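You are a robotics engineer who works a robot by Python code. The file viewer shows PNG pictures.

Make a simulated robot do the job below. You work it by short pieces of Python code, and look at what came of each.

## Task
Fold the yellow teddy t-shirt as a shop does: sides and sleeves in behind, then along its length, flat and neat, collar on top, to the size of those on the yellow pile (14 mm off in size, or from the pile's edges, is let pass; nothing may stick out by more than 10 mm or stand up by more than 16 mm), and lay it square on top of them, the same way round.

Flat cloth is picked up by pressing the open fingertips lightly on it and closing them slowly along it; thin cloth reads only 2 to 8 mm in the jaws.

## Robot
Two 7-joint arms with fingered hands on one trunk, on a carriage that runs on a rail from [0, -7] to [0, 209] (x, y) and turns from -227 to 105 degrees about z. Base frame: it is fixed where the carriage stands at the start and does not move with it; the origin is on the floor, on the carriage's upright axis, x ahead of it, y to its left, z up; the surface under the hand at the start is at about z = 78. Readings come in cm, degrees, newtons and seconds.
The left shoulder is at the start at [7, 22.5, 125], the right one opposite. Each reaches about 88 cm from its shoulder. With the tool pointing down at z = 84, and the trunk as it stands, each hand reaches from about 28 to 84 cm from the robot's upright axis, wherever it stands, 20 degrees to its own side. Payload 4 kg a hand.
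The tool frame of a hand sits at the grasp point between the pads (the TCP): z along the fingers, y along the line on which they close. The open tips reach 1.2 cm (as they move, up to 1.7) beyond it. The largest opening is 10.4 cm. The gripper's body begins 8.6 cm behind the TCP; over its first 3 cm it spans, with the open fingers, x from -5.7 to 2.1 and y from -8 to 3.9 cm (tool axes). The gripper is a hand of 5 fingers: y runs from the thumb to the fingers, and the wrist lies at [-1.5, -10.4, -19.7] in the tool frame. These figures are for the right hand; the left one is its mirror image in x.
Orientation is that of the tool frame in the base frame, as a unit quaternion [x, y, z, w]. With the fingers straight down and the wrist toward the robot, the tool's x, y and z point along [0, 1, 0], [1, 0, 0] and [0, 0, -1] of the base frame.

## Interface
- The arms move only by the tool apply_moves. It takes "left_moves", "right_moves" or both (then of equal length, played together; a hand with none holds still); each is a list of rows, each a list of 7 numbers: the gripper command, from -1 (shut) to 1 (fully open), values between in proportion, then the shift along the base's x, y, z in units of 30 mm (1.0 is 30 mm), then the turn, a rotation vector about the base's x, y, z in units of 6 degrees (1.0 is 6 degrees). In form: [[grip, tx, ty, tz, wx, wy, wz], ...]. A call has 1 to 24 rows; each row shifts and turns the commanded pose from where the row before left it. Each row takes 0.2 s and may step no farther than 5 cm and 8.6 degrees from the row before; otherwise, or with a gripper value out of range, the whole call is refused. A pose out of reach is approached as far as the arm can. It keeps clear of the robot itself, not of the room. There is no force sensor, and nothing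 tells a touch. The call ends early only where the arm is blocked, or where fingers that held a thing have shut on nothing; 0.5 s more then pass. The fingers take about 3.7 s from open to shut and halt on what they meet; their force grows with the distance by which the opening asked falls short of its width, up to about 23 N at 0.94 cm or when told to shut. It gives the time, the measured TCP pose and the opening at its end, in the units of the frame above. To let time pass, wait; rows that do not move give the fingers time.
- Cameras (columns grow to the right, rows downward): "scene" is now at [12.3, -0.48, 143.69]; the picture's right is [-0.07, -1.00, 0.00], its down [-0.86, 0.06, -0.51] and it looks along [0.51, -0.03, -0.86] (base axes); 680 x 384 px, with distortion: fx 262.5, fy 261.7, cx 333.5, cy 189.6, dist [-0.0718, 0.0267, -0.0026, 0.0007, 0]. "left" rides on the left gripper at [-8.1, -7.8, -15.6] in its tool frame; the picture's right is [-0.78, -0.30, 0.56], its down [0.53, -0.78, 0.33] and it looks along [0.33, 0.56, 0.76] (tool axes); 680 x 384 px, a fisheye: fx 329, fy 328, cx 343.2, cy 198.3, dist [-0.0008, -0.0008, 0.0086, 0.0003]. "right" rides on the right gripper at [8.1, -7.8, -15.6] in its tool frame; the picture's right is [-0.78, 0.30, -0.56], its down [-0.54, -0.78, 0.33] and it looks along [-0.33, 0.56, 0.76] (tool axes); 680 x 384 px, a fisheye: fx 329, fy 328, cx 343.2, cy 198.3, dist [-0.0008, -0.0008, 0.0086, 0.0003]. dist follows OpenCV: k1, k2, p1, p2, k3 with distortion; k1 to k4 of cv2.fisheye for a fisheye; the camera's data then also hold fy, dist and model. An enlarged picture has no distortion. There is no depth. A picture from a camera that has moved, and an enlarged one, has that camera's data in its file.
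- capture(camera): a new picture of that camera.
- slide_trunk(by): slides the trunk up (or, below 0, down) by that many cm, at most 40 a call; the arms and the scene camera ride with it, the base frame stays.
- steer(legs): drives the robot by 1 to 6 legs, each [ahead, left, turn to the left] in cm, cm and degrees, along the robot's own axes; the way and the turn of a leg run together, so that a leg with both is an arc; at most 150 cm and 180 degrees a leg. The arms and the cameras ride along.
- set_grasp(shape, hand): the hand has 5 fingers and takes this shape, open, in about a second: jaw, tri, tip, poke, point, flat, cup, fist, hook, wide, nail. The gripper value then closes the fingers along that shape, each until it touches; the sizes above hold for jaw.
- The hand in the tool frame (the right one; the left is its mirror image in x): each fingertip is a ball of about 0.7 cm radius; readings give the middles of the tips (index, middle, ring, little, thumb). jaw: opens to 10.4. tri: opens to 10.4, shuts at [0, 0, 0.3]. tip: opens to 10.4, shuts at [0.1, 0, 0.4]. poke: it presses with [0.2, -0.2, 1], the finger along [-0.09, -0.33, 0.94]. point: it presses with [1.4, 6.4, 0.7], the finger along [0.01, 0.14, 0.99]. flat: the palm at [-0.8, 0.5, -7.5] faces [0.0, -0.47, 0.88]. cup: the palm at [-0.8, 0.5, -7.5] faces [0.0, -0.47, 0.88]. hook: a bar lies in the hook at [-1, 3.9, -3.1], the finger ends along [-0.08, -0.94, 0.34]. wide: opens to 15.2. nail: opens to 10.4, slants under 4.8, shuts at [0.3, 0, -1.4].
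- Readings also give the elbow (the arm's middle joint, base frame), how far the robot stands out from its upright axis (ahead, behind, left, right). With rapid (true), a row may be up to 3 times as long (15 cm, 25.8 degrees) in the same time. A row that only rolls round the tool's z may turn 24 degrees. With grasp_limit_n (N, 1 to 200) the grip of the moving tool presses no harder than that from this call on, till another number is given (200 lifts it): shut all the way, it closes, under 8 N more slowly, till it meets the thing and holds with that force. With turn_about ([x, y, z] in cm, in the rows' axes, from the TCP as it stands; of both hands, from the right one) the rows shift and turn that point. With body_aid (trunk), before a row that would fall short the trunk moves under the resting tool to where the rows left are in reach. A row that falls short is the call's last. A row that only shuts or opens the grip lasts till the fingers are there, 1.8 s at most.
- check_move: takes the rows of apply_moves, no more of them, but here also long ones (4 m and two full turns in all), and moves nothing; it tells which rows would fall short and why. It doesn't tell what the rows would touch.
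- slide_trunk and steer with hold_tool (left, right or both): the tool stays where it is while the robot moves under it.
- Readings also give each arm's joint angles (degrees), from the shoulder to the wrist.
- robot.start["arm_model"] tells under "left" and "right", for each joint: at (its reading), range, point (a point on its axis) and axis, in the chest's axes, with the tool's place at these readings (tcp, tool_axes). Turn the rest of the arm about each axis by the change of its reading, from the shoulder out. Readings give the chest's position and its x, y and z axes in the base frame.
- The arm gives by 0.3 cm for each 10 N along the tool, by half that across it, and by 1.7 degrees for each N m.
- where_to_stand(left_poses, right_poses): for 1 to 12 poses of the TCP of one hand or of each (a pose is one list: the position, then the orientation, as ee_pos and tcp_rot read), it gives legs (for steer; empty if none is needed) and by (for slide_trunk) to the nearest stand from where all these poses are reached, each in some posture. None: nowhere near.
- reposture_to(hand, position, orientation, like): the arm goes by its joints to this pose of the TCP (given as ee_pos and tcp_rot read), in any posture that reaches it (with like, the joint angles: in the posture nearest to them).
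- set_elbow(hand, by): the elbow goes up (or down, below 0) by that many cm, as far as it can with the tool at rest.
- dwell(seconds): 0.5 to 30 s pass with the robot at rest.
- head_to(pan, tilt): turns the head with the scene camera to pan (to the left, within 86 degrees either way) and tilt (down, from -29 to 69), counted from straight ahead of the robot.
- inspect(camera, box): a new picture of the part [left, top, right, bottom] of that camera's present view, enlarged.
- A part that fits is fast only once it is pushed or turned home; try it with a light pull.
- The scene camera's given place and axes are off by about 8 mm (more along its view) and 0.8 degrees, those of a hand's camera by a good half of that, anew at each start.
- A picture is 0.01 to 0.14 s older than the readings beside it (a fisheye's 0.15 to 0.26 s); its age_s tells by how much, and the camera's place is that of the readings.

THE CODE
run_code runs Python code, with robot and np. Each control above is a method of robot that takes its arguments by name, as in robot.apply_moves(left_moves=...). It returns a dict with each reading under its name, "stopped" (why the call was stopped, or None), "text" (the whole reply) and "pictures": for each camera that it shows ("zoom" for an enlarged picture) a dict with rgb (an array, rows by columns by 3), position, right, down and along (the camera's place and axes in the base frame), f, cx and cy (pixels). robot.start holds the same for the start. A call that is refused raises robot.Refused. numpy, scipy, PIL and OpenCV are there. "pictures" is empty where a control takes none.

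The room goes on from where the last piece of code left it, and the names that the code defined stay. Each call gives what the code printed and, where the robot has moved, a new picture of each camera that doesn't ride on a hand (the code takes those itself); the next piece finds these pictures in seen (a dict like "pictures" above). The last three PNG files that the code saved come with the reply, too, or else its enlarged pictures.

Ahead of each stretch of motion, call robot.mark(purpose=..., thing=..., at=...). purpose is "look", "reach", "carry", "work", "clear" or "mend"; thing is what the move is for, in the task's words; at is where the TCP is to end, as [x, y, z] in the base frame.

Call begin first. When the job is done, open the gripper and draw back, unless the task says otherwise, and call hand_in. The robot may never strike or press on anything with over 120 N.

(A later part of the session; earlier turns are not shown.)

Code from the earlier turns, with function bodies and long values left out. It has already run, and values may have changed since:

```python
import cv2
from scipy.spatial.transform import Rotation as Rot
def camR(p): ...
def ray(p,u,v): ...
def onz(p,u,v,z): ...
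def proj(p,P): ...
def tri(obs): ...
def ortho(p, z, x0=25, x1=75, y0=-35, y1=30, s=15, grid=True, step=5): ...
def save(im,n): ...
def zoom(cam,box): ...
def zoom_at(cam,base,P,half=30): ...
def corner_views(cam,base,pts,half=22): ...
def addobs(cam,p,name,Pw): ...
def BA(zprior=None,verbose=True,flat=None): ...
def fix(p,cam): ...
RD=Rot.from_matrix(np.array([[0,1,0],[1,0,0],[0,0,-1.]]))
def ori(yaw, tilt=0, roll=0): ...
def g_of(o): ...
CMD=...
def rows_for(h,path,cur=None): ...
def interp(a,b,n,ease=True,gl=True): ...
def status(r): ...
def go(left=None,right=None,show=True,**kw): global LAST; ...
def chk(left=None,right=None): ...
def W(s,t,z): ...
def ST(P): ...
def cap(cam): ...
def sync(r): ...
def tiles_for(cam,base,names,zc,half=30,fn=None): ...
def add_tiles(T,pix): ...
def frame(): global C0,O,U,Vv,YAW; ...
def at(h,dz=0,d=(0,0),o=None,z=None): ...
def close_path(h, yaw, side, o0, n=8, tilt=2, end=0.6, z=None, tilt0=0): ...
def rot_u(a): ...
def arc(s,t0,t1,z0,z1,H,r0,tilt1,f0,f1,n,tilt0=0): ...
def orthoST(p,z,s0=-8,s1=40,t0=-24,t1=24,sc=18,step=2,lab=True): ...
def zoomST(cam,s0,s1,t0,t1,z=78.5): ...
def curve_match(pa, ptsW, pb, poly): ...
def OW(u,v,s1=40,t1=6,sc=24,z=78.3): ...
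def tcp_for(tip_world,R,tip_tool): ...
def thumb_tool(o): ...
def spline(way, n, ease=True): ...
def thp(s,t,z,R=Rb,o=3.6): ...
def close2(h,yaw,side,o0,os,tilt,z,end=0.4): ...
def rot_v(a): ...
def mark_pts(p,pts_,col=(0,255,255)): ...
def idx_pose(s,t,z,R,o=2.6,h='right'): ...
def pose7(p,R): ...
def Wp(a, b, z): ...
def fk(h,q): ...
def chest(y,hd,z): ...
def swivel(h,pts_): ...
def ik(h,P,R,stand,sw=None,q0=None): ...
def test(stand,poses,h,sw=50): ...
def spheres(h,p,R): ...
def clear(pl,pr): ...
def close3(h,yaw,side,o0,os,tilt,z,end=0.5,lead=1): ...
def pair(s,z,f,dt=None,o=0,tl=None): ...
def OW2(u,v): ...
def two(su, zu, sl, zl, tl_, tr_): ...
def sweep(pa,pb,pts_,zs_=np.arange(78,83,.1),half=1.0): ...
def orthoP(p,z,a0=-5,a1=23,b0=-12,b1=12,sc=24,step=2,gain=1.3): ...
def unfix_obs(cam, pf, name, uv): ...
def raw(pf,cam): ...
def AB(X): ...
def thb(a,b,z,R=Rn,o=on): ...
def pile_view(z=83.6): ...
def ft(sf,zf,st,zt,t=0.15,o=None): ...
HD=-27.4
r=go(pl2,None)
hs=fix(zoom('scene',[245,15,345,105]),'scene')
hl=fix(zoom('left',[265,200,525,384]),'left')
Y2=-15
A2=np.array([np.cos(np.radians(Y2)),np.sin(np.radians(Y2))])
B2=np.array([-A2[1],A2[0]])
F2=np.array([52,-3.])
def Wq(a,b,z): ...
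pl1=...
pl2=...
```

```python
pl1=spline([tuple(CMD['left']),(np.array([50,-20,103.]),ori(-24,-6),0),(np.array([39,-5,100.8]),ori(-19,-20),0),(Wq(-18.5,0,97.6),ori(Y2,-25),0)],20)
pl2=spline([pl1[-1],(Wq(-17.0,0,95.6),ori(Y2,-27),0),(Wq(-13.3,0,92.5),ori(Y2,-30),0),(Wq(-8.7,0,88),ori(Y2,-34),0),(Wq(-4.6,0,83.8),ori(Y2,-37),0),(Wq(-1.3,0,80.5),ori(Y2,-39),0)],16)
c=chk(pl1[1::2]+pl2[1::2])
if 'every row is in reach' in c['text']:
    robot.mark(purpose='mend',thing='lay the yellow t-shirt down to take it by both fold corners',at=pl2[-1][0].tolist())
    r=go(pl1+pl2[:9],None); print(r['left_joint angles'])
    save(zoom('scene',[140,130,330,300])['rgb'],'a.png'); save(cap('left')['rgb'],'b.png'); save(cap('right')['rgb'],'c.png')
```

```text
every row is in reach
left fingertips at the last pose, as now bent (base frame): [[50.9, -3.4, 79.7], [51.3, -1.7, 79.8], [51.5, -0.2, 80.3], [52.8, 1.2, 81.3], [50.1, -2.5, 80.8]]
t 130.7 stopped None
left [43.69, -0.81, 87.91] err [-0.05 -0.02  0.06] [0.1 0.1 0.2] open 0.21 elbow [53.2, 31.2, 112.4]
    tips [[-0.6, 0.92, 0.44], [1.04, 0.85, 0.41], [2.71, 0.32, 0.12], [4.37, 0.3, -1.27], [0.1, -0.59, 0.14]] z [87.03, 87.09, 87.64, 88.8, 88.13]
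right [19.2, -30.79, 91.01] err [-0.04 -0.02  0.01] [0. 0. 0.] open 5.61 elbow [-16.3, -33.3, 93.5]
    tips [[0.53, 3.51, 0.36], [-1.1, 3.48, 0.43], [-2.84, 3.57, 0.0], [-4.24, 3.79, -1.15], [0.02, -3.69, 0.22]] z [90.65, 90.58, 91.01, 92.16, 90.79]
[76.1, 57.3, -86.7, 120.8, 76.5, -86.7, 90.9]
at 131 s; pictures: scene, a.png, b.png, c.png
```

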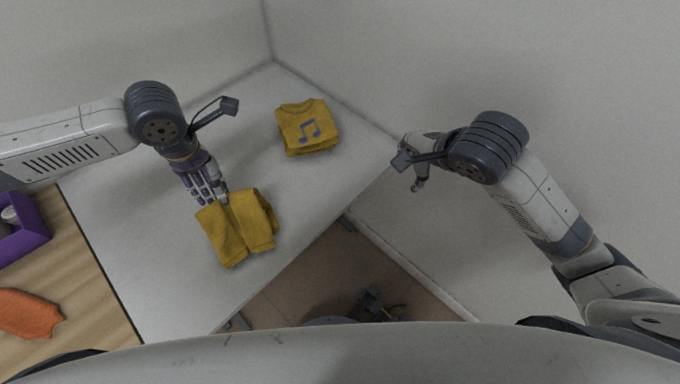

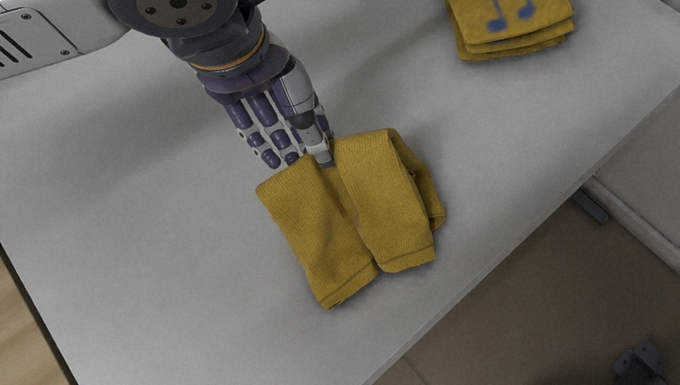

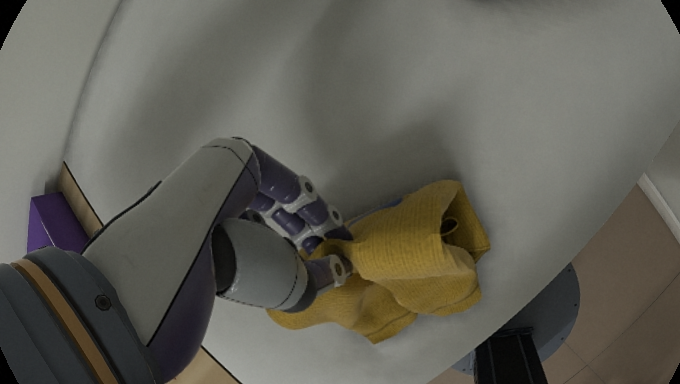

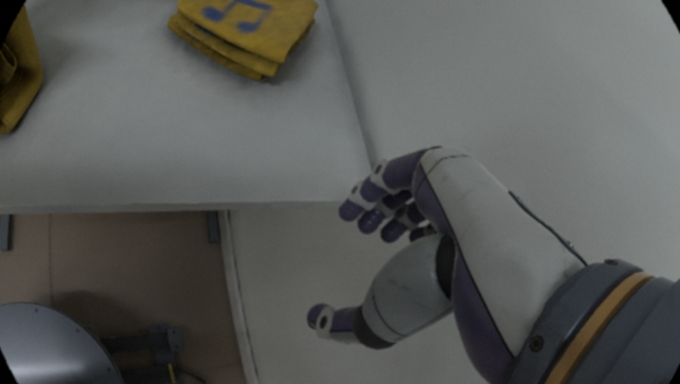

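```python
r=go(pl2[9:],None)
def orthoF(p,z,fr,a0,a1,b0,b1,sc=26,step=2,gain=1.3):
    H=int((a1-a0)*sc);Wd=int((b1-b0)*sc)
    A_,B_=np.meshgrid(a1-(np.arange(H)+.5)/sc,b1-(np.arange(Wd)+.5)/sc,indexing='ij')
    o=fr(0,0,z); ea=fr(1,0,z)-o; eb=fr(0,1,z)-o
    P=o+A_.ravel()[:,None]*ea+B_.ravel()[:,None]*eb
    uv=proj(p,P).astype(np.float32)
    im=cv2.remap(np.ascontiguousarray(p['rgb']),uv[:,0].reshape(H,Wd),uv[:,1].reshape(H,Wd),cv2.INTER_CUBIC)
    im=np.clip(im*gain,0,255).astype(np.uint8); ov=im.copy()
    for a in range(int(np.ceil(a0/step))*step,int(a1)+1,step): r_=int(round((a1-a)*sc)); cv2.line(ov,(0,r_),(Wd,r_),(0,255,255),1)
    for b in range(int(np.ceil(b0/step))*step,int(b1)+1,step): c=int(round((b1-b)*sc)); cv2.line(ov,(c,0),(c,H),(0,255,255),1)
    im=cv2.addWeighted(ov,.2,im,.8,0)
    for a in range(int(np.ceil(a0/step))*step,int(a1)+1,step): cv2.putText(im,str(a),(2,int((a1-a)*sc)+4),0,.38,(255,0,0),1)
    for b in range(int(np.ceil(b0/step))*step,int(b1)+1,step): cv2.putText(im,str(b),(int((b1-b)*sc)-6,12),0,.38,(255,0,0),1)
    return im
def zoomF(cam,fr,a0,a1,b0,b1,z):
    base=fix(cap(cam),cam)
    uv=proj(base,[fr(a,b,z) for a in(a0,(a0+a1)/2,a1) for b in(b0,(b0+b1)/2,b1)])
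    box=[int(max(0,uv[:,0].min())),int(max(0,uv[:,1].min())),int(min(680,uv[:,0].max())),int(min(384,uv[:,1].max()))]
    return fix(zoom(cam,box),cam)
zs=zoomF('scene',Wq,-20,3,-11,11,79.5); zl=zoomF('left',Wq,-19,2,-10,9,79.5)
save(np.hstack([orthoF(zs,79.3,Wq,-21,4,-12,12),orthoF(zl,79.3,Wq,-21,4,-12,12)]),'a.png'); save(zoom('right',[0,0,160,130])['rgb'],'c.png')
```

```text
t 132.9 stopped None
left [50.73, -2.67, 80.53] err [-0.01 -0.01  0.03] [-0.1 -0.3 -0.1] open 0.21 elbow [53.1, 28.9, 109.4]
    tips [[-0.6, 0.92, 0.44], [1.04, 0.85, 0.41], [2.71, 0.32, 0.12], [4.37, 0.3, -1.27], [0.1, -0.59, 0.14]] z [79.61, 79.68, 80.23, 81.33, 80.79]
right [19.21, -30.79, 91.0] err [-0.03 -0.02  0.  ] [0. 0. 0.] open 5.61 elbow [-16.3, -33.3, 93.5]
    tips [[0.53, 3.51, 0.36], [-1.1, 3.48, 0.43], [-2.84, 3.57, 0.0], [-4.24, 3.79, -1.15], [0.02, -3.69, 0.22]] z [90.64, 90.57, 91.0, 92.15, 90.78]
at 133 s; pictures: scene, a.png, c.png
```

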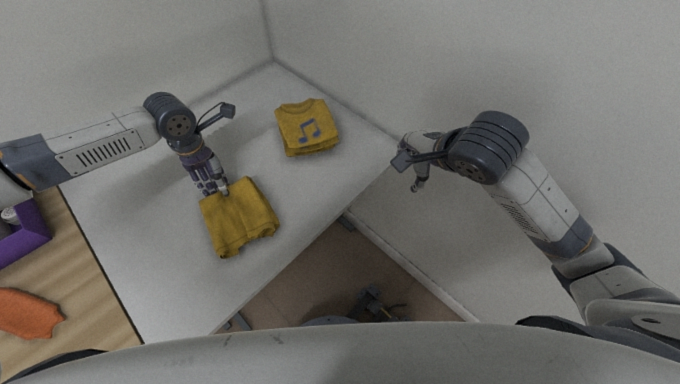

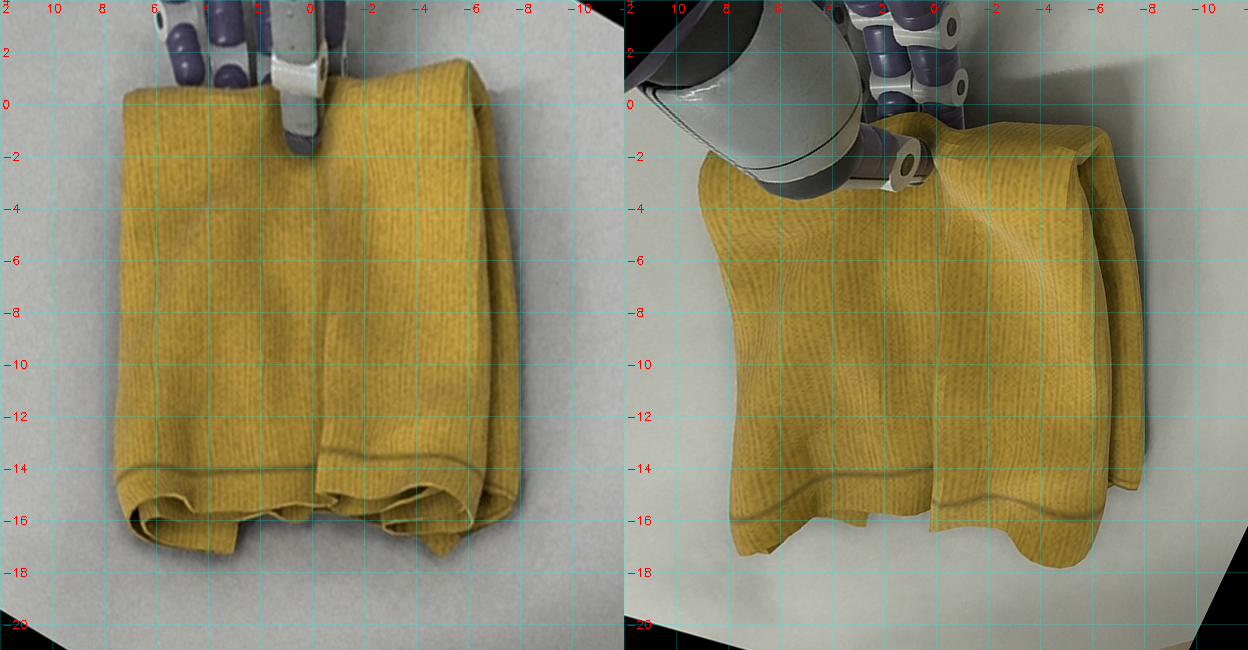

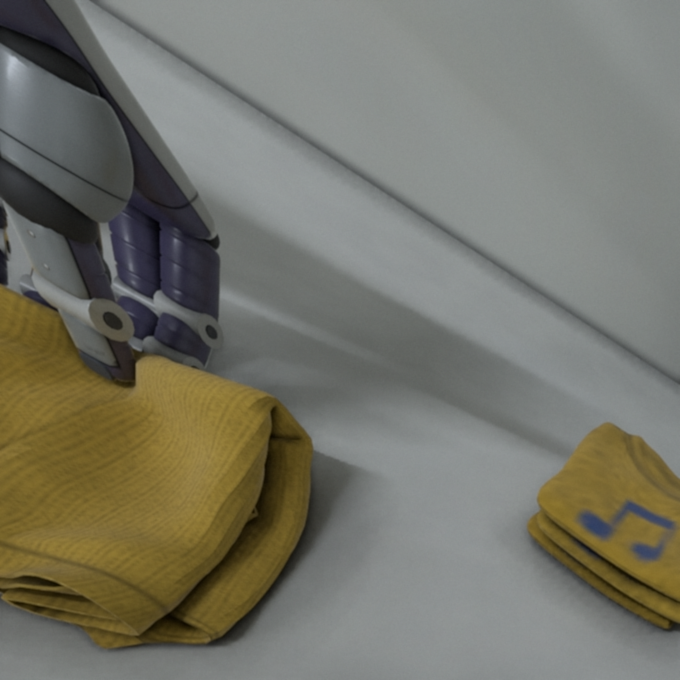

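```python
robot.mark(purpose='clear',thing='let go of the yellow t-shirt',at=Wq(1,3,86).tolist())
Rl=ori(Y2,-39)
pl=[(Wq(-1.3,0,80.35),Rl,1.0),(Wq(-1.35,0,80.45),Rl,2.0),(Wq(-1.4,0,80.75),Rl,3.0),(Wq(-1.3,0,80.8),Rl,3.0),(Wq(-0.6,0,80.8),Rl,3.0),(Wq(0.2,0,80.9),Rl,3.0),(Wq(0.9,0.2,81.6),Rl,3.0),(Wq(1.2,1,83.3),ori(Y2-5,-37),3.0),(Wq(1.0,2.3,85),ori(Y2-11,-35),3.0),(Wq(0.6,3.6,86),ori(Y2-17,-33),3.0)]
r=go(pl,None)
zs=zoomF('scene',Wq,-20,3,-11,11,79.5); zl=zoomF('left',Wq,-19,2,-10,9,79.5)
save(np.hstack([orthoF(zs,79.3,Wq,-21,4,-12,12),orthoF(zl,79.3,Wq,-21,4,-12,12)]),'a.png'); zr2=fix(zoom('right',[0,10,90,130]),'right'); save(zr2['rgb'],'c.png'); save(zs['rgb'],'b.png')
```

```text
t 135.5 stopped None
left [53.52, 0.26, 86.1] err [ 0.01 -0.06  0.1 ] [-0.  -0.1 -0. ] open 3.06 elbow [53.0, 32.2, 112.5]
    tips [[-0.65, 2.18, 0.44], [1.1, 2.24, 0.43], [2.69, 2.28, -0.02], [4.35, 2.35, -1.21], [0.01, -2.26, 0.29]] z [84.55, 84.52, 84.88, 85.84, 87.08]
right [19.21, -30.8, 90.98] err [-0.03 -0.03 -0.02] [ 0.   0.  -0.1] open 5.61 elbow [-16.4, -33.2, 93.6]
    tips [[0.53, 3.51, 0.36], [-1.1, 3.48, 0.43], [-2.84, 3.57, 0.0], [-4.24, 3.79, -1.15], [0.02, -3.69, 0.22]] z [90.62, 90.55, 90.98, 92.13, 90.76]
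at 136 s; pictures: scene, a.png, c.png, b.png
```

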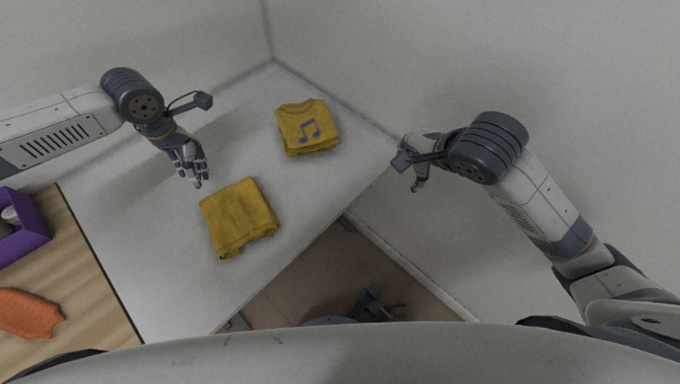

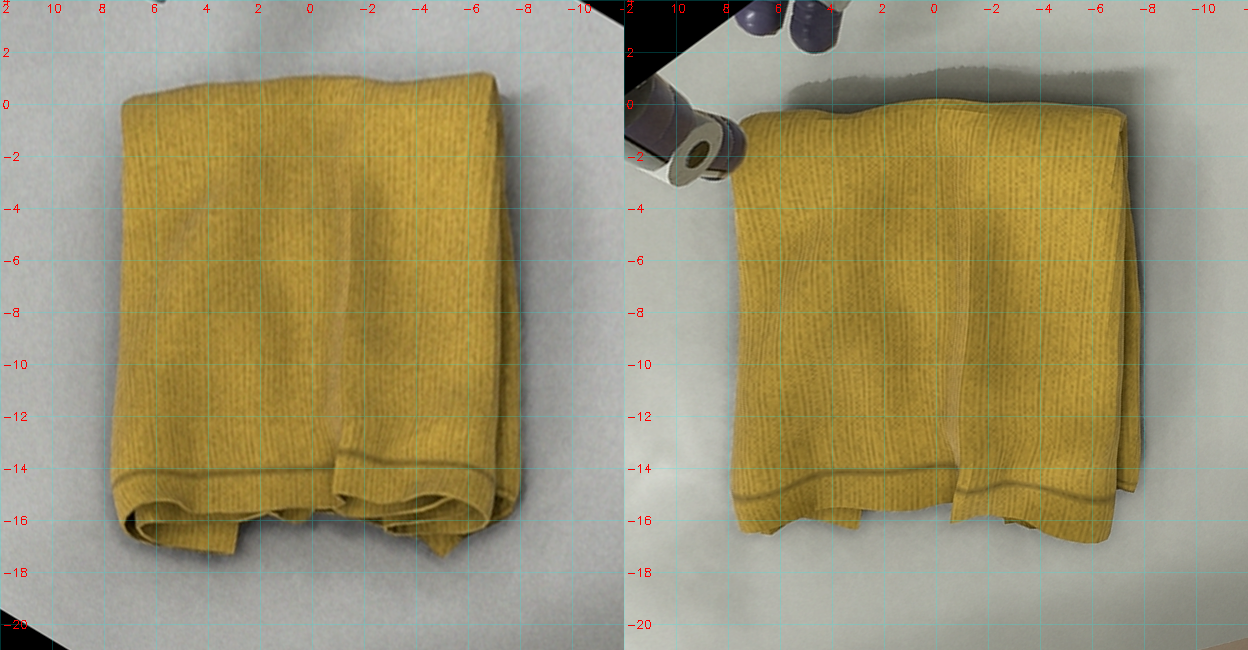

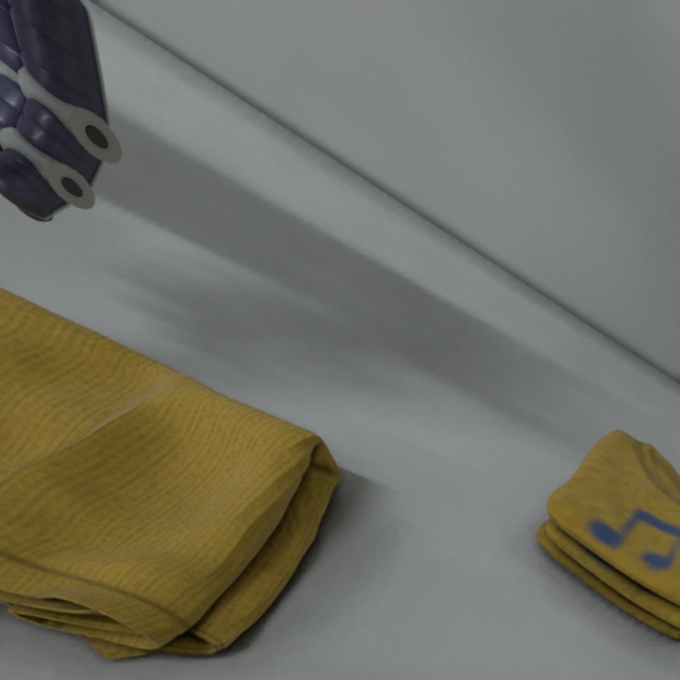

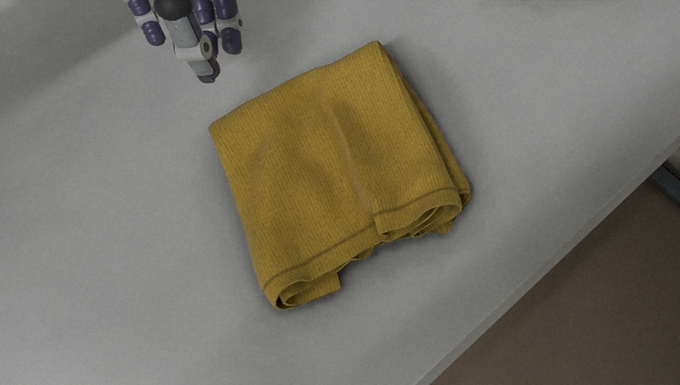

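```python
z1_=zoomF('scene',Wq,-18.5,-13,-9,9,79.3); save(z1_['rgb'],'a.png')
z2_=zoomF('scene',Wq,-18,-13.5,0,8,79.3); save(z2_['rgb'],'b.png')
z3_=zoomF('left',Wq,-18.5,-12,-8,8,79.3); save(z3_['rgb'],'c.png')
```

```text
at 136 s; pictures: a.png, b.png, c.png
```

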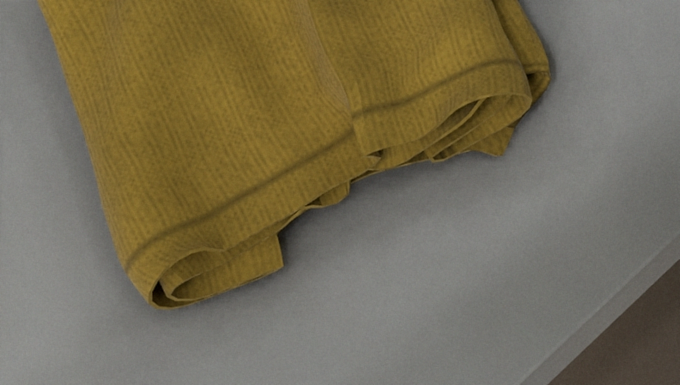

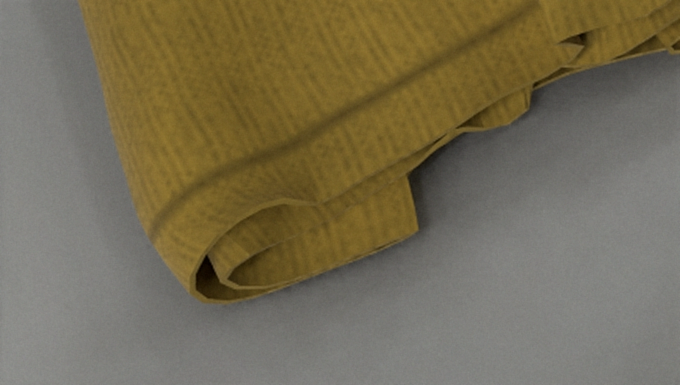

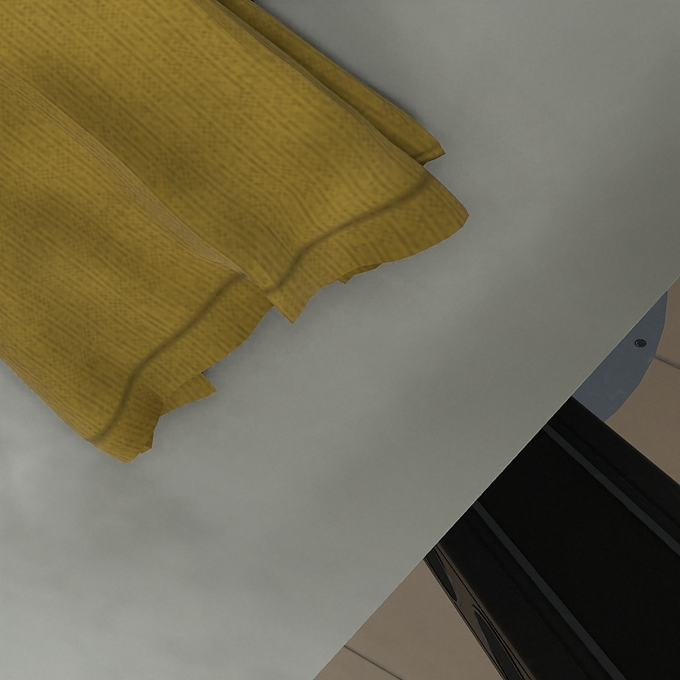

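```python
def ori2(yaw,tau,psi): return Rot.from_euler('z',yaw,degrees=True)*Rot.from_euler('y',-tau,degrees=True)*Rot.from_euler('z',psi,degrees=True)*RD
def forearm(h,p,R,sw):
    q,e,El,s_,d=ik(h,p,R,(11.5,-42,117),sw); wr=p+R.apply([-1.5 if h=='right' else 1.5,-10.4,-19.7])
    return [(wr+(El-wr)*f,4.8) for f in(0.2,0.4,0.6,0.8,1)],q,e,El,d
def clear2(a_,b_,swl=70,swr=45):
    fl,ql,el,El,dl=forearm('left',a_[0],a_[1],swl); fr_,qr,er,Er,dr=forearm('right',b_[0],b_[1],swr)
    A_=spheres('left',a_[0],a_[1])+fl;B_=spheres('right',b_[0],b_[1])+fr_
    D=[(np.linalg.norm(x[0]-y[0])-x[1]-y[1],i,j) for i,x in enumerate(A_) for j,y in enumerate(B_)]
    m=min(D); return 'clr %.1f (%d,%d) wall %.1f | L err %.1f d %.0f %s | R err %.1f d %.0f %s elbow %s'%(m[0],m[1],m[2],min(c_[1]-rad for c_,rad in B_),el,dl,ql.round(0),er,dr,qr.round(0),Er.round(0))
for tL_,tR_,pL_,pR_ in((-42,-20,-15,15),(-40,-22,-20,15),(-40,-15,-10,10),(-38,-22,-25,20)):
    print(tL_,tR_,pL_,pR_)
    for fr,yw,a,z,dt in((Wq,Y2,-1.8,80,0),(Wq,Y2,-7,98,25),(Wp,HD,18,101,30),(Wp,HD,9,93,48),(Wp,HD,1,85.5,62)):
        print('  ',clear2((fr(a,5.5,z),ori2(yw,tL_+dt,pL_)),(fr(a,-5.5,z),ori2(yw,tR_+dt,pR_))))
```

```text
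-42 -20 -15 15
   clr 1.1 (0,0) wall -26.9 | L err 0.0 d 45 [ 36.  57. -46. 100.  73. -86.  48.] | R err 0.0 d 57 [ 53. -10. -65.  67.  41. -81.  24.] elbow [ 16. -22.  98.]
   clr 1.1 (0,0) wall -31.6 | L err 0.0 d 28 [  47.   67.  -36.  136.   70. -100.   70.] | R err 0.0 d 42 [ 56.  -2. -60. 109.  29. -96.  38.] elbow [ 13. -27.  99.]
   clr 1.4 (0,0) wall -46.0 | L err 0.0 d 63 [ 88.  11. -69.  40.  64. -78.  28.] | R err 0.0 d 62 [ 75.   2. -46.  48.  43. -62.   3.] elbow [ 15. -32. 110.]
   clr 1.3 (0,0) wall -41.0 | L err 0.0 d 49 [ 69.  27. -70.  90.  35. -78.  58.] | R err 0.0 d 49 [ 48.  18. -48.  91.  19. -52.  21.] elbow [  3. -34.  96.]
   clr 1.3 (0,0) wall -36.8 | L err 0.0 d 42 [ 56.  30. -78. 108.   5. -81.  75.] | R err 0.0 d 44 [ 27.  27. -50. 103. -15. -35.  42.] elbow [ -8. -30.  90.]
-40 -22 -20 15
   clr -0.7 (0,0) wall -26.6 | L err 0.0 d 45 [ 31.  56. -40. 102.  72. -85.  42.] | R err 0.0 d 58 [ 54. -11. -65.  64.  43. -82.  23.] elbow [ 16. -22.  98.]
   clr -0.7 (0,0) wall -31.5 | L err 0.0 d 28 [ 44.  68. -32. 138.  69. -97.  65.] | R err 0.0 d 42 [ 57.  -3. -60. 107.  31. -97.  38.] elbow [ 14. -27.  99.]
   clr -0.4 (0,0) wall -46.2 | L err 0.0 d 63 [ 87.  13. -69.  44.  65. -75.  25.] | R err 0.0 d 62 [ 77.   1. -46.  45.  44. -63.   2.] elbow [ 16. -32. 110.]
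   clr -0.5 (0,0) wall -41.1 | L err 0.0 d 49 [ 69.  28. -70.  92.  34. -74.  54.] | R err 0.0 d 50 [ 49.  18. -47.  90.  21. -54.  21.] elbow [  3. -34.  96.]
   clr -0.5 (0,0) wall -36.8 | L err 0.0 d 42 [ 55.  31. -78. 109.   3. -78.  71.] | R err 0.0 d 44 [ 27.  26. -49. 104. -10. -37.  39.] elbow [ -8. -30.  90.]
-40 -15 -10 10
   clr 1.9 (0,3) wall -27.3 | L err 0.0 d 44 [ 37.  57. -48. 103.  70. -87.  54.] | R err 0.0 d 56 [ 51.  -9. -67.  73.  34. -81.  32.] elbow [ 15. -23.  97.]
   clr 1.9 (0,3) wall -31.3 | L err 0.0 d 27 [  50.   65.  -38.  138.   67. -104.   76.] | R err 0.0 d 40 [ 54.  -2. -62. 112.  21. -96.  43.] elbow [ 13. -26.  98.]
   clr 2.0 (0,3) wall -45.8 | L err 0.0 d 63 [ 87.  11. -69.  44.  59. -79.  36.] | R err 0.0 d 60 [ 71.   4. -47.  57.  36. -60.  13.] elbow [ 14. -33. 107.]
   clr 2.0 (0,3) wall -41.0 | L err 0.0 d 49 [ 69.  26. -71.  91.  30. -81.  64.] | R err 0.0 d 48 [ 45.  19. -49.  93.   9. -49.  32.] elbow [  2. -33.  95.]
   clr 1.9 (0,3) wall -36.7 | L err 0.0 d 42 [ 56.  29. -80. 107.   1. -85.  80.] | R err 0.0 d 45 [ 25.  26. -52. 102. -31. -34.  60.] elbow [ -8. -30.  89.]
-38 -22 -25 20
   clr -0.9 (0,0) wall -26.9 | L err 0.0 d 44 [ 31.  58. -41. 103.  74. -80.  38.] | R err 0.0 d 58 [ 54. -11. -64.  63.  46. -81.  18.] elbow [ 16. -22.  98.]
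   clr -0.9 (0,0) wall -31.9 | L err 0.0 d 27 [ 39.  69. -28. 139.  69. -93.  60.] | R err 0.0 d 42 [ 57.  -2. -59. 107.  34. -95.  33.] elbow [ 14. -27.  99.]
   clr -0.6 (0,0) wall -46.1 | L err 0.0 d 62 [ 86.  15. -69.  47.  66. -73.  21.] | R err 0.0 d 63 [ 77.   1. -46.  43.  49. -63.  -5.] elbow [ 16. -32. 111.]
   clr -0.7 (0,0) wall -41.0 | L err 0.0 d 48 [ 68.  30. -69.  93.  34. -71.  49.] | R err 0.0 d 50 [ 49.  18. -47.  89.  26. -52.  13.] elbow [  3. -34.  97.]
   clr -0.8 (0,0) wall -36.7 | L err 0.0 d 41 [ 54.  33. -78. 110.   1. -74.  66.] | R err 0.0 d 44 [ 27.  27. -48. 103.  -4. -34.  30.] elbow [ -8. -31.  90.]
at 136 s; pictures: none, as the robot has not moved
```

```python
def gp(h,ath,bth,tau,psi,o,zf=78.82,fr=None,yaw=None):
    fr=fr or Wq; R=ori2(Y2 if yaw is None else yaw,tau,psi); D=o+1.44; m=1 if h=='right' else -1
    th=R.apply([0,-D/2,0.3]); zl_=min(R.apply([m*x,D/2,z])[2] for x,z in((0.6,0.4),(-1.1,0.4),(-2.75,0)))
    p=fr(ath,bth,0)-th; p[2]=zf-zl_
    return (p,R,o)
def tipinfo(h,q):
    D=q[2]+1.44; m=1 if h=='right' else -1; out=[]
    for v in([0,-D/2,0.3],[m*0.6,D/2,0.4],[-m*1.1,D/2,0.4],[-m*2.75,D/2,0]):
        P=q[0]+q[1].apply(v); d=P[:2]-F2; out.append((round(float(d@A2),1),round(float(d@B2),1),round(float(P[2]),1)))
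    return out
GL=gp('left',-3.2,5.6,-25,-7,3.1); print(tipinfo('left',GL))
GR=gp('right',-3.0,-5.8,-17,9,2.9); print(tipinfo('right',GR))
pl=spline([tuple(CMD['left']),(GL[0]+np.array([0.3,0,3.2]),ori2(Y2,-27,-9),3.1),GL],10)
SB=(np.array([35,-20,89.]),ori(-20,-8),2.9)
pr=interp(CMD['right'],SB,10)
c=chk(pl,pr)
if 'every row is in reach' in c['text']:
    robot.mark(purpose='reach',thing='both corners of the cross fold of the yellow t-shirt',at=GL[0].tolist())
    r=go(pl,pr,grasp_limit_n=9); print(r['stands out'])
    save(zoomF('scene',Wq,-7,4,1,10,80)['rgb'],'a.png'); save(zoom('left',[250,170,450,340])['rgb'],'b.png')
```

```text
[(-3.2, 5.6, 80.9), (0.8, 4.5, 78.9), (1.0, 6.1, 78.8), (1.3, 7.8, 79.1)]
[(-3.0, -5.8, 80.2), (1.0, -4.5, 78.9), (1.2, -6.2, 78.8), (1.6, -7.8, 79.1)]
every row is in reach
left fingertips at the last pose, as now bent (base frame): [[53.8, 1.1, 79.0], [54.4, 2.7, 78.9], [55.3, 4.1, 79.2], [56.4, 5.4, 80.1], [50.3, 3.2, 81.0]]
right fingertips at the last pose, as now bent (base frame): [[38.4, -20.6, 88.1], [37.8, -22.2, 88.1], [37.4, -23.9, 88.5], [37.2, -25.4, 89.7], [31.5, -18.7, 89.2]]
t 138.0 stopped None
left [52.35, 2.39, 80.25] err [-0.03 -0.02  0.06] [-0.   0.1 -0.1] open 3.21 elbow [51.4, 36.3, 110.8]
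    tips [[-0.61, 2.21, 0.38], [1.11, 2.37, 0.36], [2.69, 2.28, -0.02], [4.37, 2.44, -1.24], [-0.05, -2.4, 0.32]] z [79.01, 78.87, 79.17, 80.11, 80.97]
right [35.0, -19.98, 89.03] err [0.   0.02 0.03] [-0.1 -0.1 -0.1] open 3.06 elbow [2.7, -29.3, 92.4]
    tips [[0.6, 2.17, 0.4], [-1.13, 2.34, 0.42], [-2.68, 2.26, 0.05], [-4.21, 2.47, -1.23], [0.04, -2.15, 0.31]] z [88.34, 88.29, 88.67, 89.92, 89.02]
[54.0, 156.0, 171.0, 39.0]
at 138 s; pictures: scene, a.png, b.png
```

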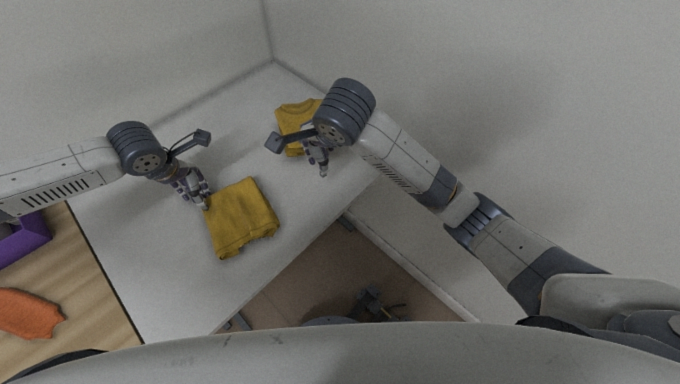

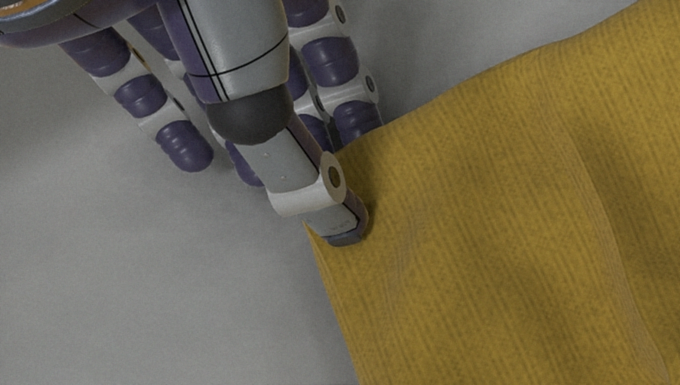

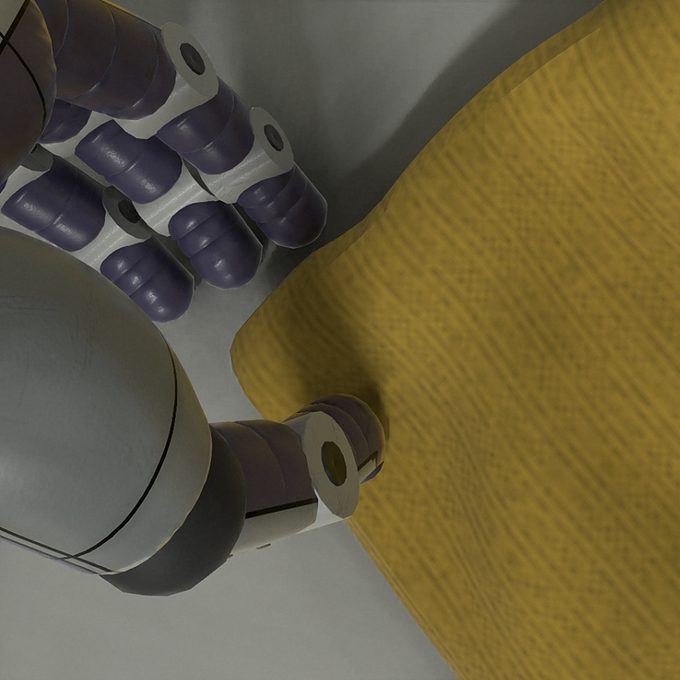

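```python
robot.mark(purpose='work',thing='grip the left corner of the cross fold of the yellow t-shirt',at=Wq(-2.2,5.5,80).tolist())
pl=[gp('left',-3.25,5.6,tau,-7,o,78.84) for tau,o in((-25,2.6),(-27,2.2),(-31,1.8),(-36,1.45),(-41,1.1))]
p,Rq,_=pl[-1]; pl+=[(p,Rq,0.6),(p,Rq,0),(p,Rq,0),(p,Rq,0)]
r=go(pl,None,grasp_limit_n=9)
GRh=(GR[0]+np.array([-0.5,-0.8,3.5]),GR[1],2.9)
pr=spline([tuple(CMD['right']),(np.array([45,-12,86.]),ori2(Y2,-14,6),2.9),GRh],10)
print(clear([tuple(CMD['left'])]*11,pr+[GR]))
c=chk(None,pr+[GR])
if 'every row is in reach' in c['text']:
    robot.mark(purpose='reach',thing='right corner of the cross fold of the yellow t-shirt',at=GR[0].tolist())
    r=go(None,pr)
    zl=zoomF('left',Wq,-19,2,-10,9,79.5); zr2=zoomF('right',Wq,-12,3,-10,9,79.5)
    save(np.hstack([orthoF(zl,79.3,Wq,-21,4,-12,12),orthoF(zr2,79.3,Wq,-21,4,-12,12)]),'a.png'); save(zoom('left',[250,170,450,340])['rgb'],'b.png')
```

```text
t 140.6 stopped None
left [51.4, 2.71, 80.21] err [ 0.02 -0.09  0.15] [-0.2 -0.3 -0.1] open 1.47 elbow [52.0, 34.5, 110.6]
    tips [[-0.62, 1.08, 0.31], [1.13, 1.28, 0.19], [2.68, 0.8, 0.0], [4.27, 1.13, -1.24], [-0.07, -0.95, 0.1]] z [79.33, 79.15, 79.48, 80.08, 80.75]
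right [34.95, -20.0, 89.02] err [-0.05  0.    0.02] [-0.1 -0.1 -0.2] open 3.0 elbow [2.7, -29.3, 92.3]
    tips [[0.6, 2.17, 0.4], [-1.13, 2.08, 0.37], [-2.68, 2.26, 0.05], [-4.21, 2.47, -1.23], [0.04, -2.15, 0.31]] z [88.32, 88.37, 88.66, 89.91, 89.01]
[np.float64(15.4), np.float64(14.1), np.float64(12.2), np.float64(10.2), np.float64(8.2), np.float64(6.0), np.float64(4.0), np.float64(2.6), np.float64(1.7), np.float64(0.7), np.float64(0.8)]
every row is in reach
right fingertips at the last pose, as now bent (base frame): [[51.8, -7.6, 78.9], [51.5, -9.3, 78.9], [51.6, -10.9, 79.1], [51.9, -12.6, 80.1], [47.6, -7.8, 80.2]]
t 143.3 stopped None
left [51.38, 2.71, 80.19] err [ 0.   -0.09  0.13] [-0.2 -0.3 -0. ] open 0.87 elbow [52.0, 34.5, 110.6]
    tips [[-0.65, 1.0, 0.42], [1.07, 1.11, 0.32], [2.79, 0.56, -0.05], [4.3, 0.85, -1.16], [-0.11, -0.87, 0.22]] z [79.28, 79.14, 79.64, 80.17, 80.6]
right [49.24, -8.89, 83.36] err [-0.01 -0.04 -0.02] [ 0. -0.  0.] open 3.0 elbow [16.3, -25.5, 102.0]
    tips [[0.6, 2.17, 0.4], [-1.13, 2.08, 0.37], [-2.68, 2.26, 0.05], [-4.21, 2.47, -1.23], [0.04, -2.15, 0.31]] z [82.38, 82.35, 82.54, 83.63, 83.68]
at 143 s; pictures: scene, a.png, b.png
```

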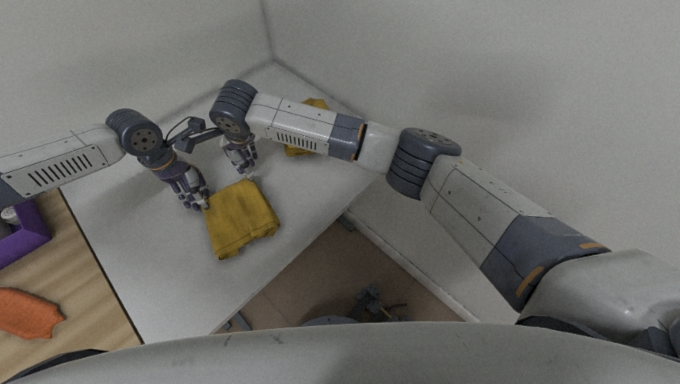

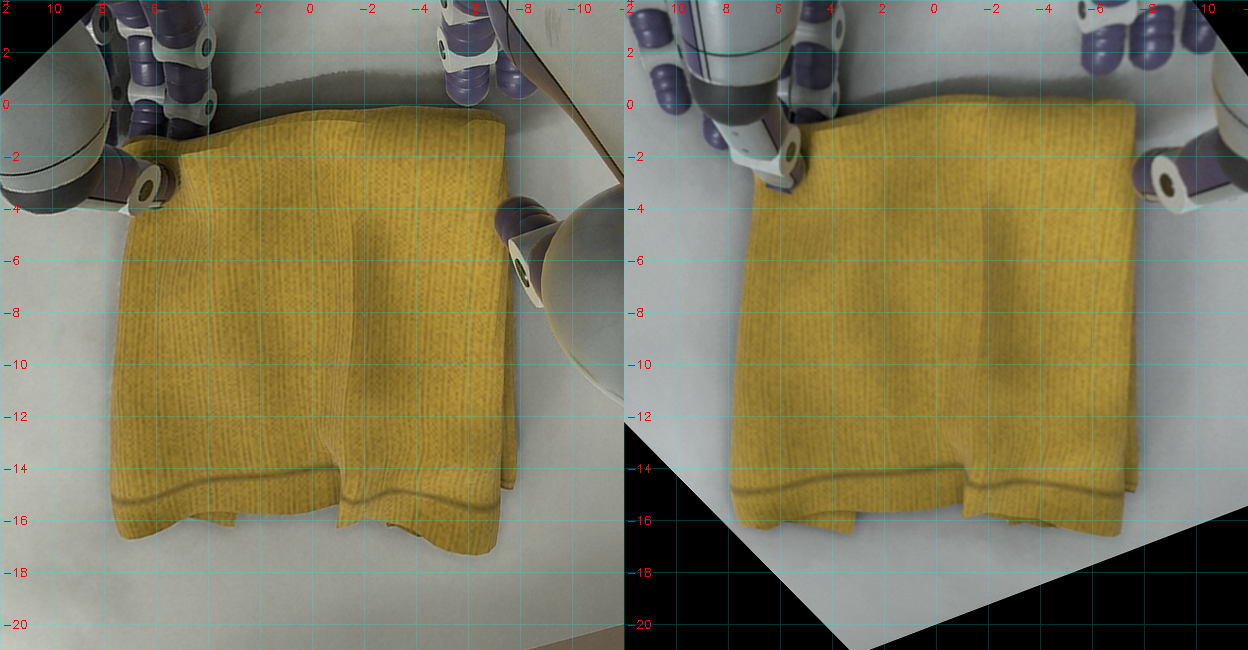

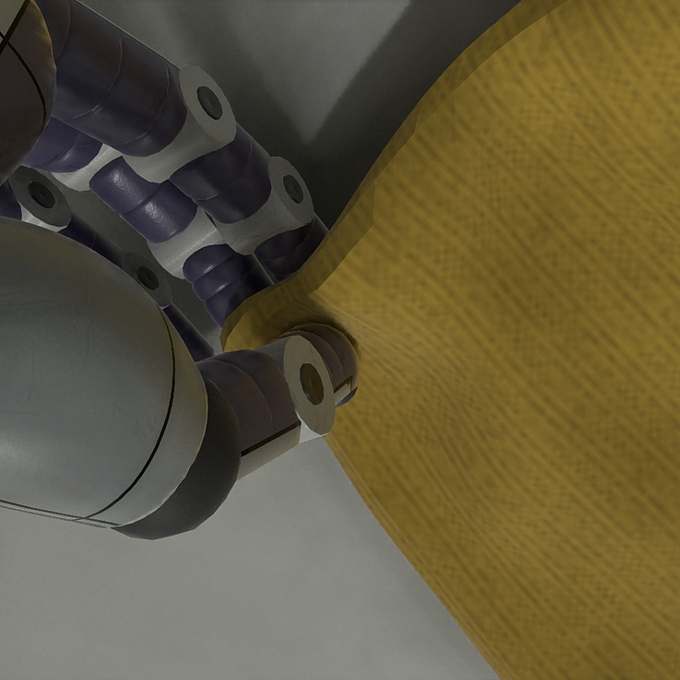

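```python
GR=gp('right',-3.05,-5.75,-16,9,2.95)
r=go(None,interp(CMD['right'],GR,5),grasp_limit_n=9)
save(zoom('right',[260,180,460,350])['rgb'],'a.png')
pr=[gp('right',-3.1,-5.75,tau,9,o,78.84) for tau,o in((-15,2.55),(-15,2.15),(-16,1.75),(-17,1.35),(-18,1.0))]
p,Rq,_=pr[-1]; pr+=[(p,Rq,0.5),(p,Rq,0),(p,Rq,0),(p,Rq,0),(p,Rq,0)]
print(clear([tuple(CMD['left'])]*10,pr),[tipinfo('right',q)[0] for q in pr[:5]])
```

```text
t 144.8 stopped None
left [51.39, 2.73, 80.18] err [ 0.01 -0.07  0.12] [-0.1 -0.2  0. ] open 0.72 elbow [52.0, 34.5, 110.6]
    tips [[-0.61, 0.96, 0.44], [1.07, 1.11, 0.32], [2.66, 0.5, 0.01], [4.23, 0.69, -1.2], [-0.08, -0.93, 0.21]] z [79.27, 79.13, 79.63, 80.3, 80.63]
right [49.76, -8.02, 79.81] err [ 0.01 -0.03 -0.04] [ 0.3  0.1 -0. ] open 3.0 elbow [16.9, -25.6, 103.4]
    tips [[0.6, 2.17, 0.4], [-1.13, 2.08, 0.37], [-2.68, 2.26, 0.05], [-4.21, 2.47, -1.23], [0.04, -2.15, 0.31]] z [78.86, 78.83, 79.02, 80.11, 80.1]
[np.float64(1.2), np.float64(1.4), np.float64(1.4), np.float64(1.3), np.float64(1.2), np.float64(1.2), np.float64(1.2), np.float64(1.2), np.float64(1.2), np.float64(1.2)] [(-3.1, -5.8, 80.0), (-3.1, -5.8, 79.9), (-3.1, -5.8, 79.9), (-3.1, -5.8, 79.8), (-3.1, -5.8, 79.7)]
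at 145 s; pictures: scene, a.png
```

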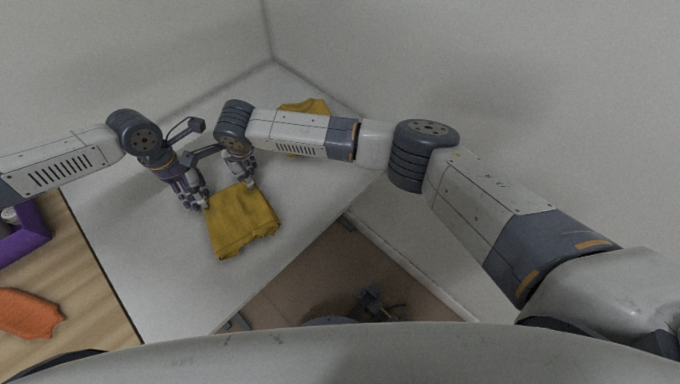

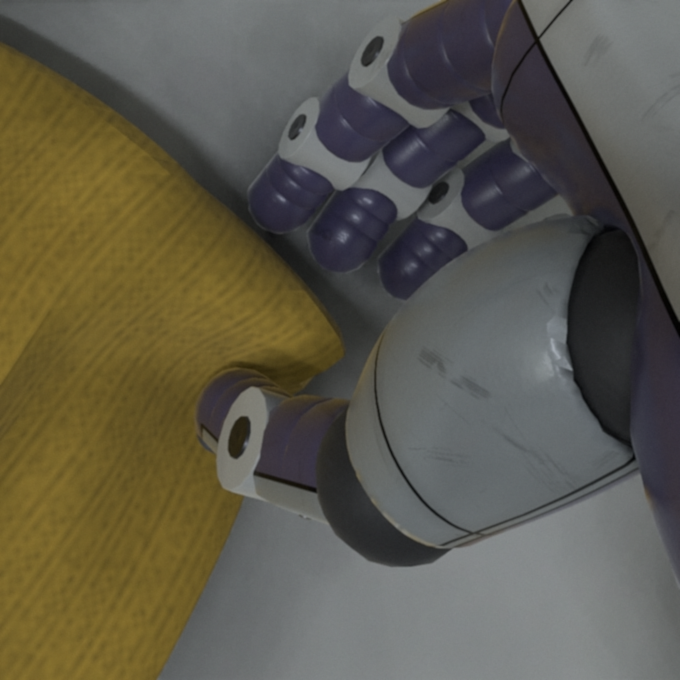

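```python
robot.mark(purpose='work',thing='grip the right corner of the cross fold of the yellow t-shirt',at=pr[-1][0].tolist())
r=go(None,pr,grasp_limit_n=9)
save(zoom('right',[260,180,460,350])['rgb'],'a.png')
def ab2(P): d=np.array(P[:2])-F2; return np.array([d@A2,d@B2,P[2]])
l0=ab2(CMD['left'][0]); r0=ab2(CMD['right'][0]); print(l0,r0)
def both(fr,yaw,a,b,z,dt,da=None,half=None,dz=0):
    half=half or (l0[1]-r0[1])/2; da=(l0[0]-r0[0]) if da is None else da
    h=np.radians(yaw); ea=np.array([np.cos(h),np.sin(h),0]); eb=np.array([-np.sin(h),np.cos(h),0]); c=fr(a,b,z)
    return (c+eb*half+ea*da/2+[0,0,dz/2],ori2(yaw,-41+dt,-7),0),(c-eb*half-ea*da/2-[0,0,dz/2],ori2(yaw,-18+dt,9),0)
bc=(l0[1]+r0[1])/2; ac=(l0[0]+r0[0])/2
W1=[both(Wq,Y2,ac-0.2,bc,81.5,1,dz=0.3),both(Wq,Y2,ac-1.6,bc,85.3,6,da=0)]
pl=spline([tuple(CMD['left'])]+[w[0] for w in W1],6); pr=spline([tuple(CMD['right'])]+[w[1] for w in W1],6); print(clear(pl,pr))
c=chk(pl,pr)
if 'every row is in reach' in c['text']:
    robot.mark(purpose='carry',thing='folded yellow t-shirt to the yellow pile',at=Wp(1,5,85.8).tolist())
    r=go(pl,pr)
    save(zoomF('scene',Wq,-20,3,-11,11,82)['rgb'],'b.png')
    a=zoom('left',[250,170,450,340]); b=zoom('right',[260,180,460,350]); save(np.hstack([a['rgb'],b['rgb']]),'c.png')
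```

```text
t 147.4 stopped None
left [51.38, 2.73, 80.18] err [ 0.   -0.07  0.12] [-0.2 -0.3 -0. ] open 0.72 elbow [52.0, 34.5, 110.6]
    tips [[-0.61, 0.96, 0.44], [1.07, 1.11, 0.32], [2.66, 0.5, 0.01], [4.23, 0.69, -1.2], [-0.08, -0.93, 0.21]] z [79.28, 79.13, 79.63, 80.3, 80.63]
right [48.75, -7.89, 79.65] err [-0.01 -0.    0.  ] [-0.2  0.1  0. ] open 1.17 elbow [16.8, -25.7, 103.3]
    tips [[0.47, 1.12, 0.3], [-1.18, 1.12, 0.3], [-2.76, 0.8, -0.02], [-4.27, 0.95, -1.2], [0.12, -0.88, 0.15]] z [79.04, 78.97, 79.3, 80.3, 79.78]
[-2.1018455   5.44522593 80.05681712] [-1.86129103 -5.55914995 79.64595683]
[np.float64(1.2), np.float64(1.3), np.float64(1.3), np.float64(1.3), np.float64(1.3), np.float64(1.3)]
every row is in reach
left fingertips at the last pose, as now bent (base frame): [[50.2, 2.4, 84.6], [51.0, 3.9, 84.4], [51.2, 5.5, 84.9], [52.6, 6.8, 85.7], [49.0, 3.4, 85.8]]
right fingertips at the last pose, as now bent (base frame): [[48.3, -7.0, 84.8], [48.0, -8.6, 84.8], [47.5, -10.2, 85.1], [47.8, -11.8, 86.2], [46.2, -7.2, 85.4]]
t 149.3 stopped None
left [49.96, 3.11, 85.42] err [ 0.01 -0.08  0.12] [ 0.1 -0.   0.1] open 0.72 elbow [51.6, 36.6, 112.6]
    tips [[-0.61, 0.96, 0.44], [1.07, 1.11, 0.32], [2.66, 0.5, 0.01], [4.23, 0.69, -1.2], [-0.07, -0.9, 0.21]] z [84.56, 84.45, 84.94, 85.72, 85.77]
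right [47.09, -7.43, 85.31] err [-0.01  0.01  0.01] [-0.1  0.1 -0. ] open 1.17 elbow [15.9, -29.2, 106.4]
    tips [[0.47, 1.12, 0.3], [-1.18, 1.12, 0.3], [-2.76, 0.8, -0.02], [-4.27, 0.95, -1.2], [0.12, -0.88, 0.15]] z [84.8, 84.75, 85.08, 86.15, 85.35]
at 149 s; pictures: scene, a.png, b.png, c.png
```

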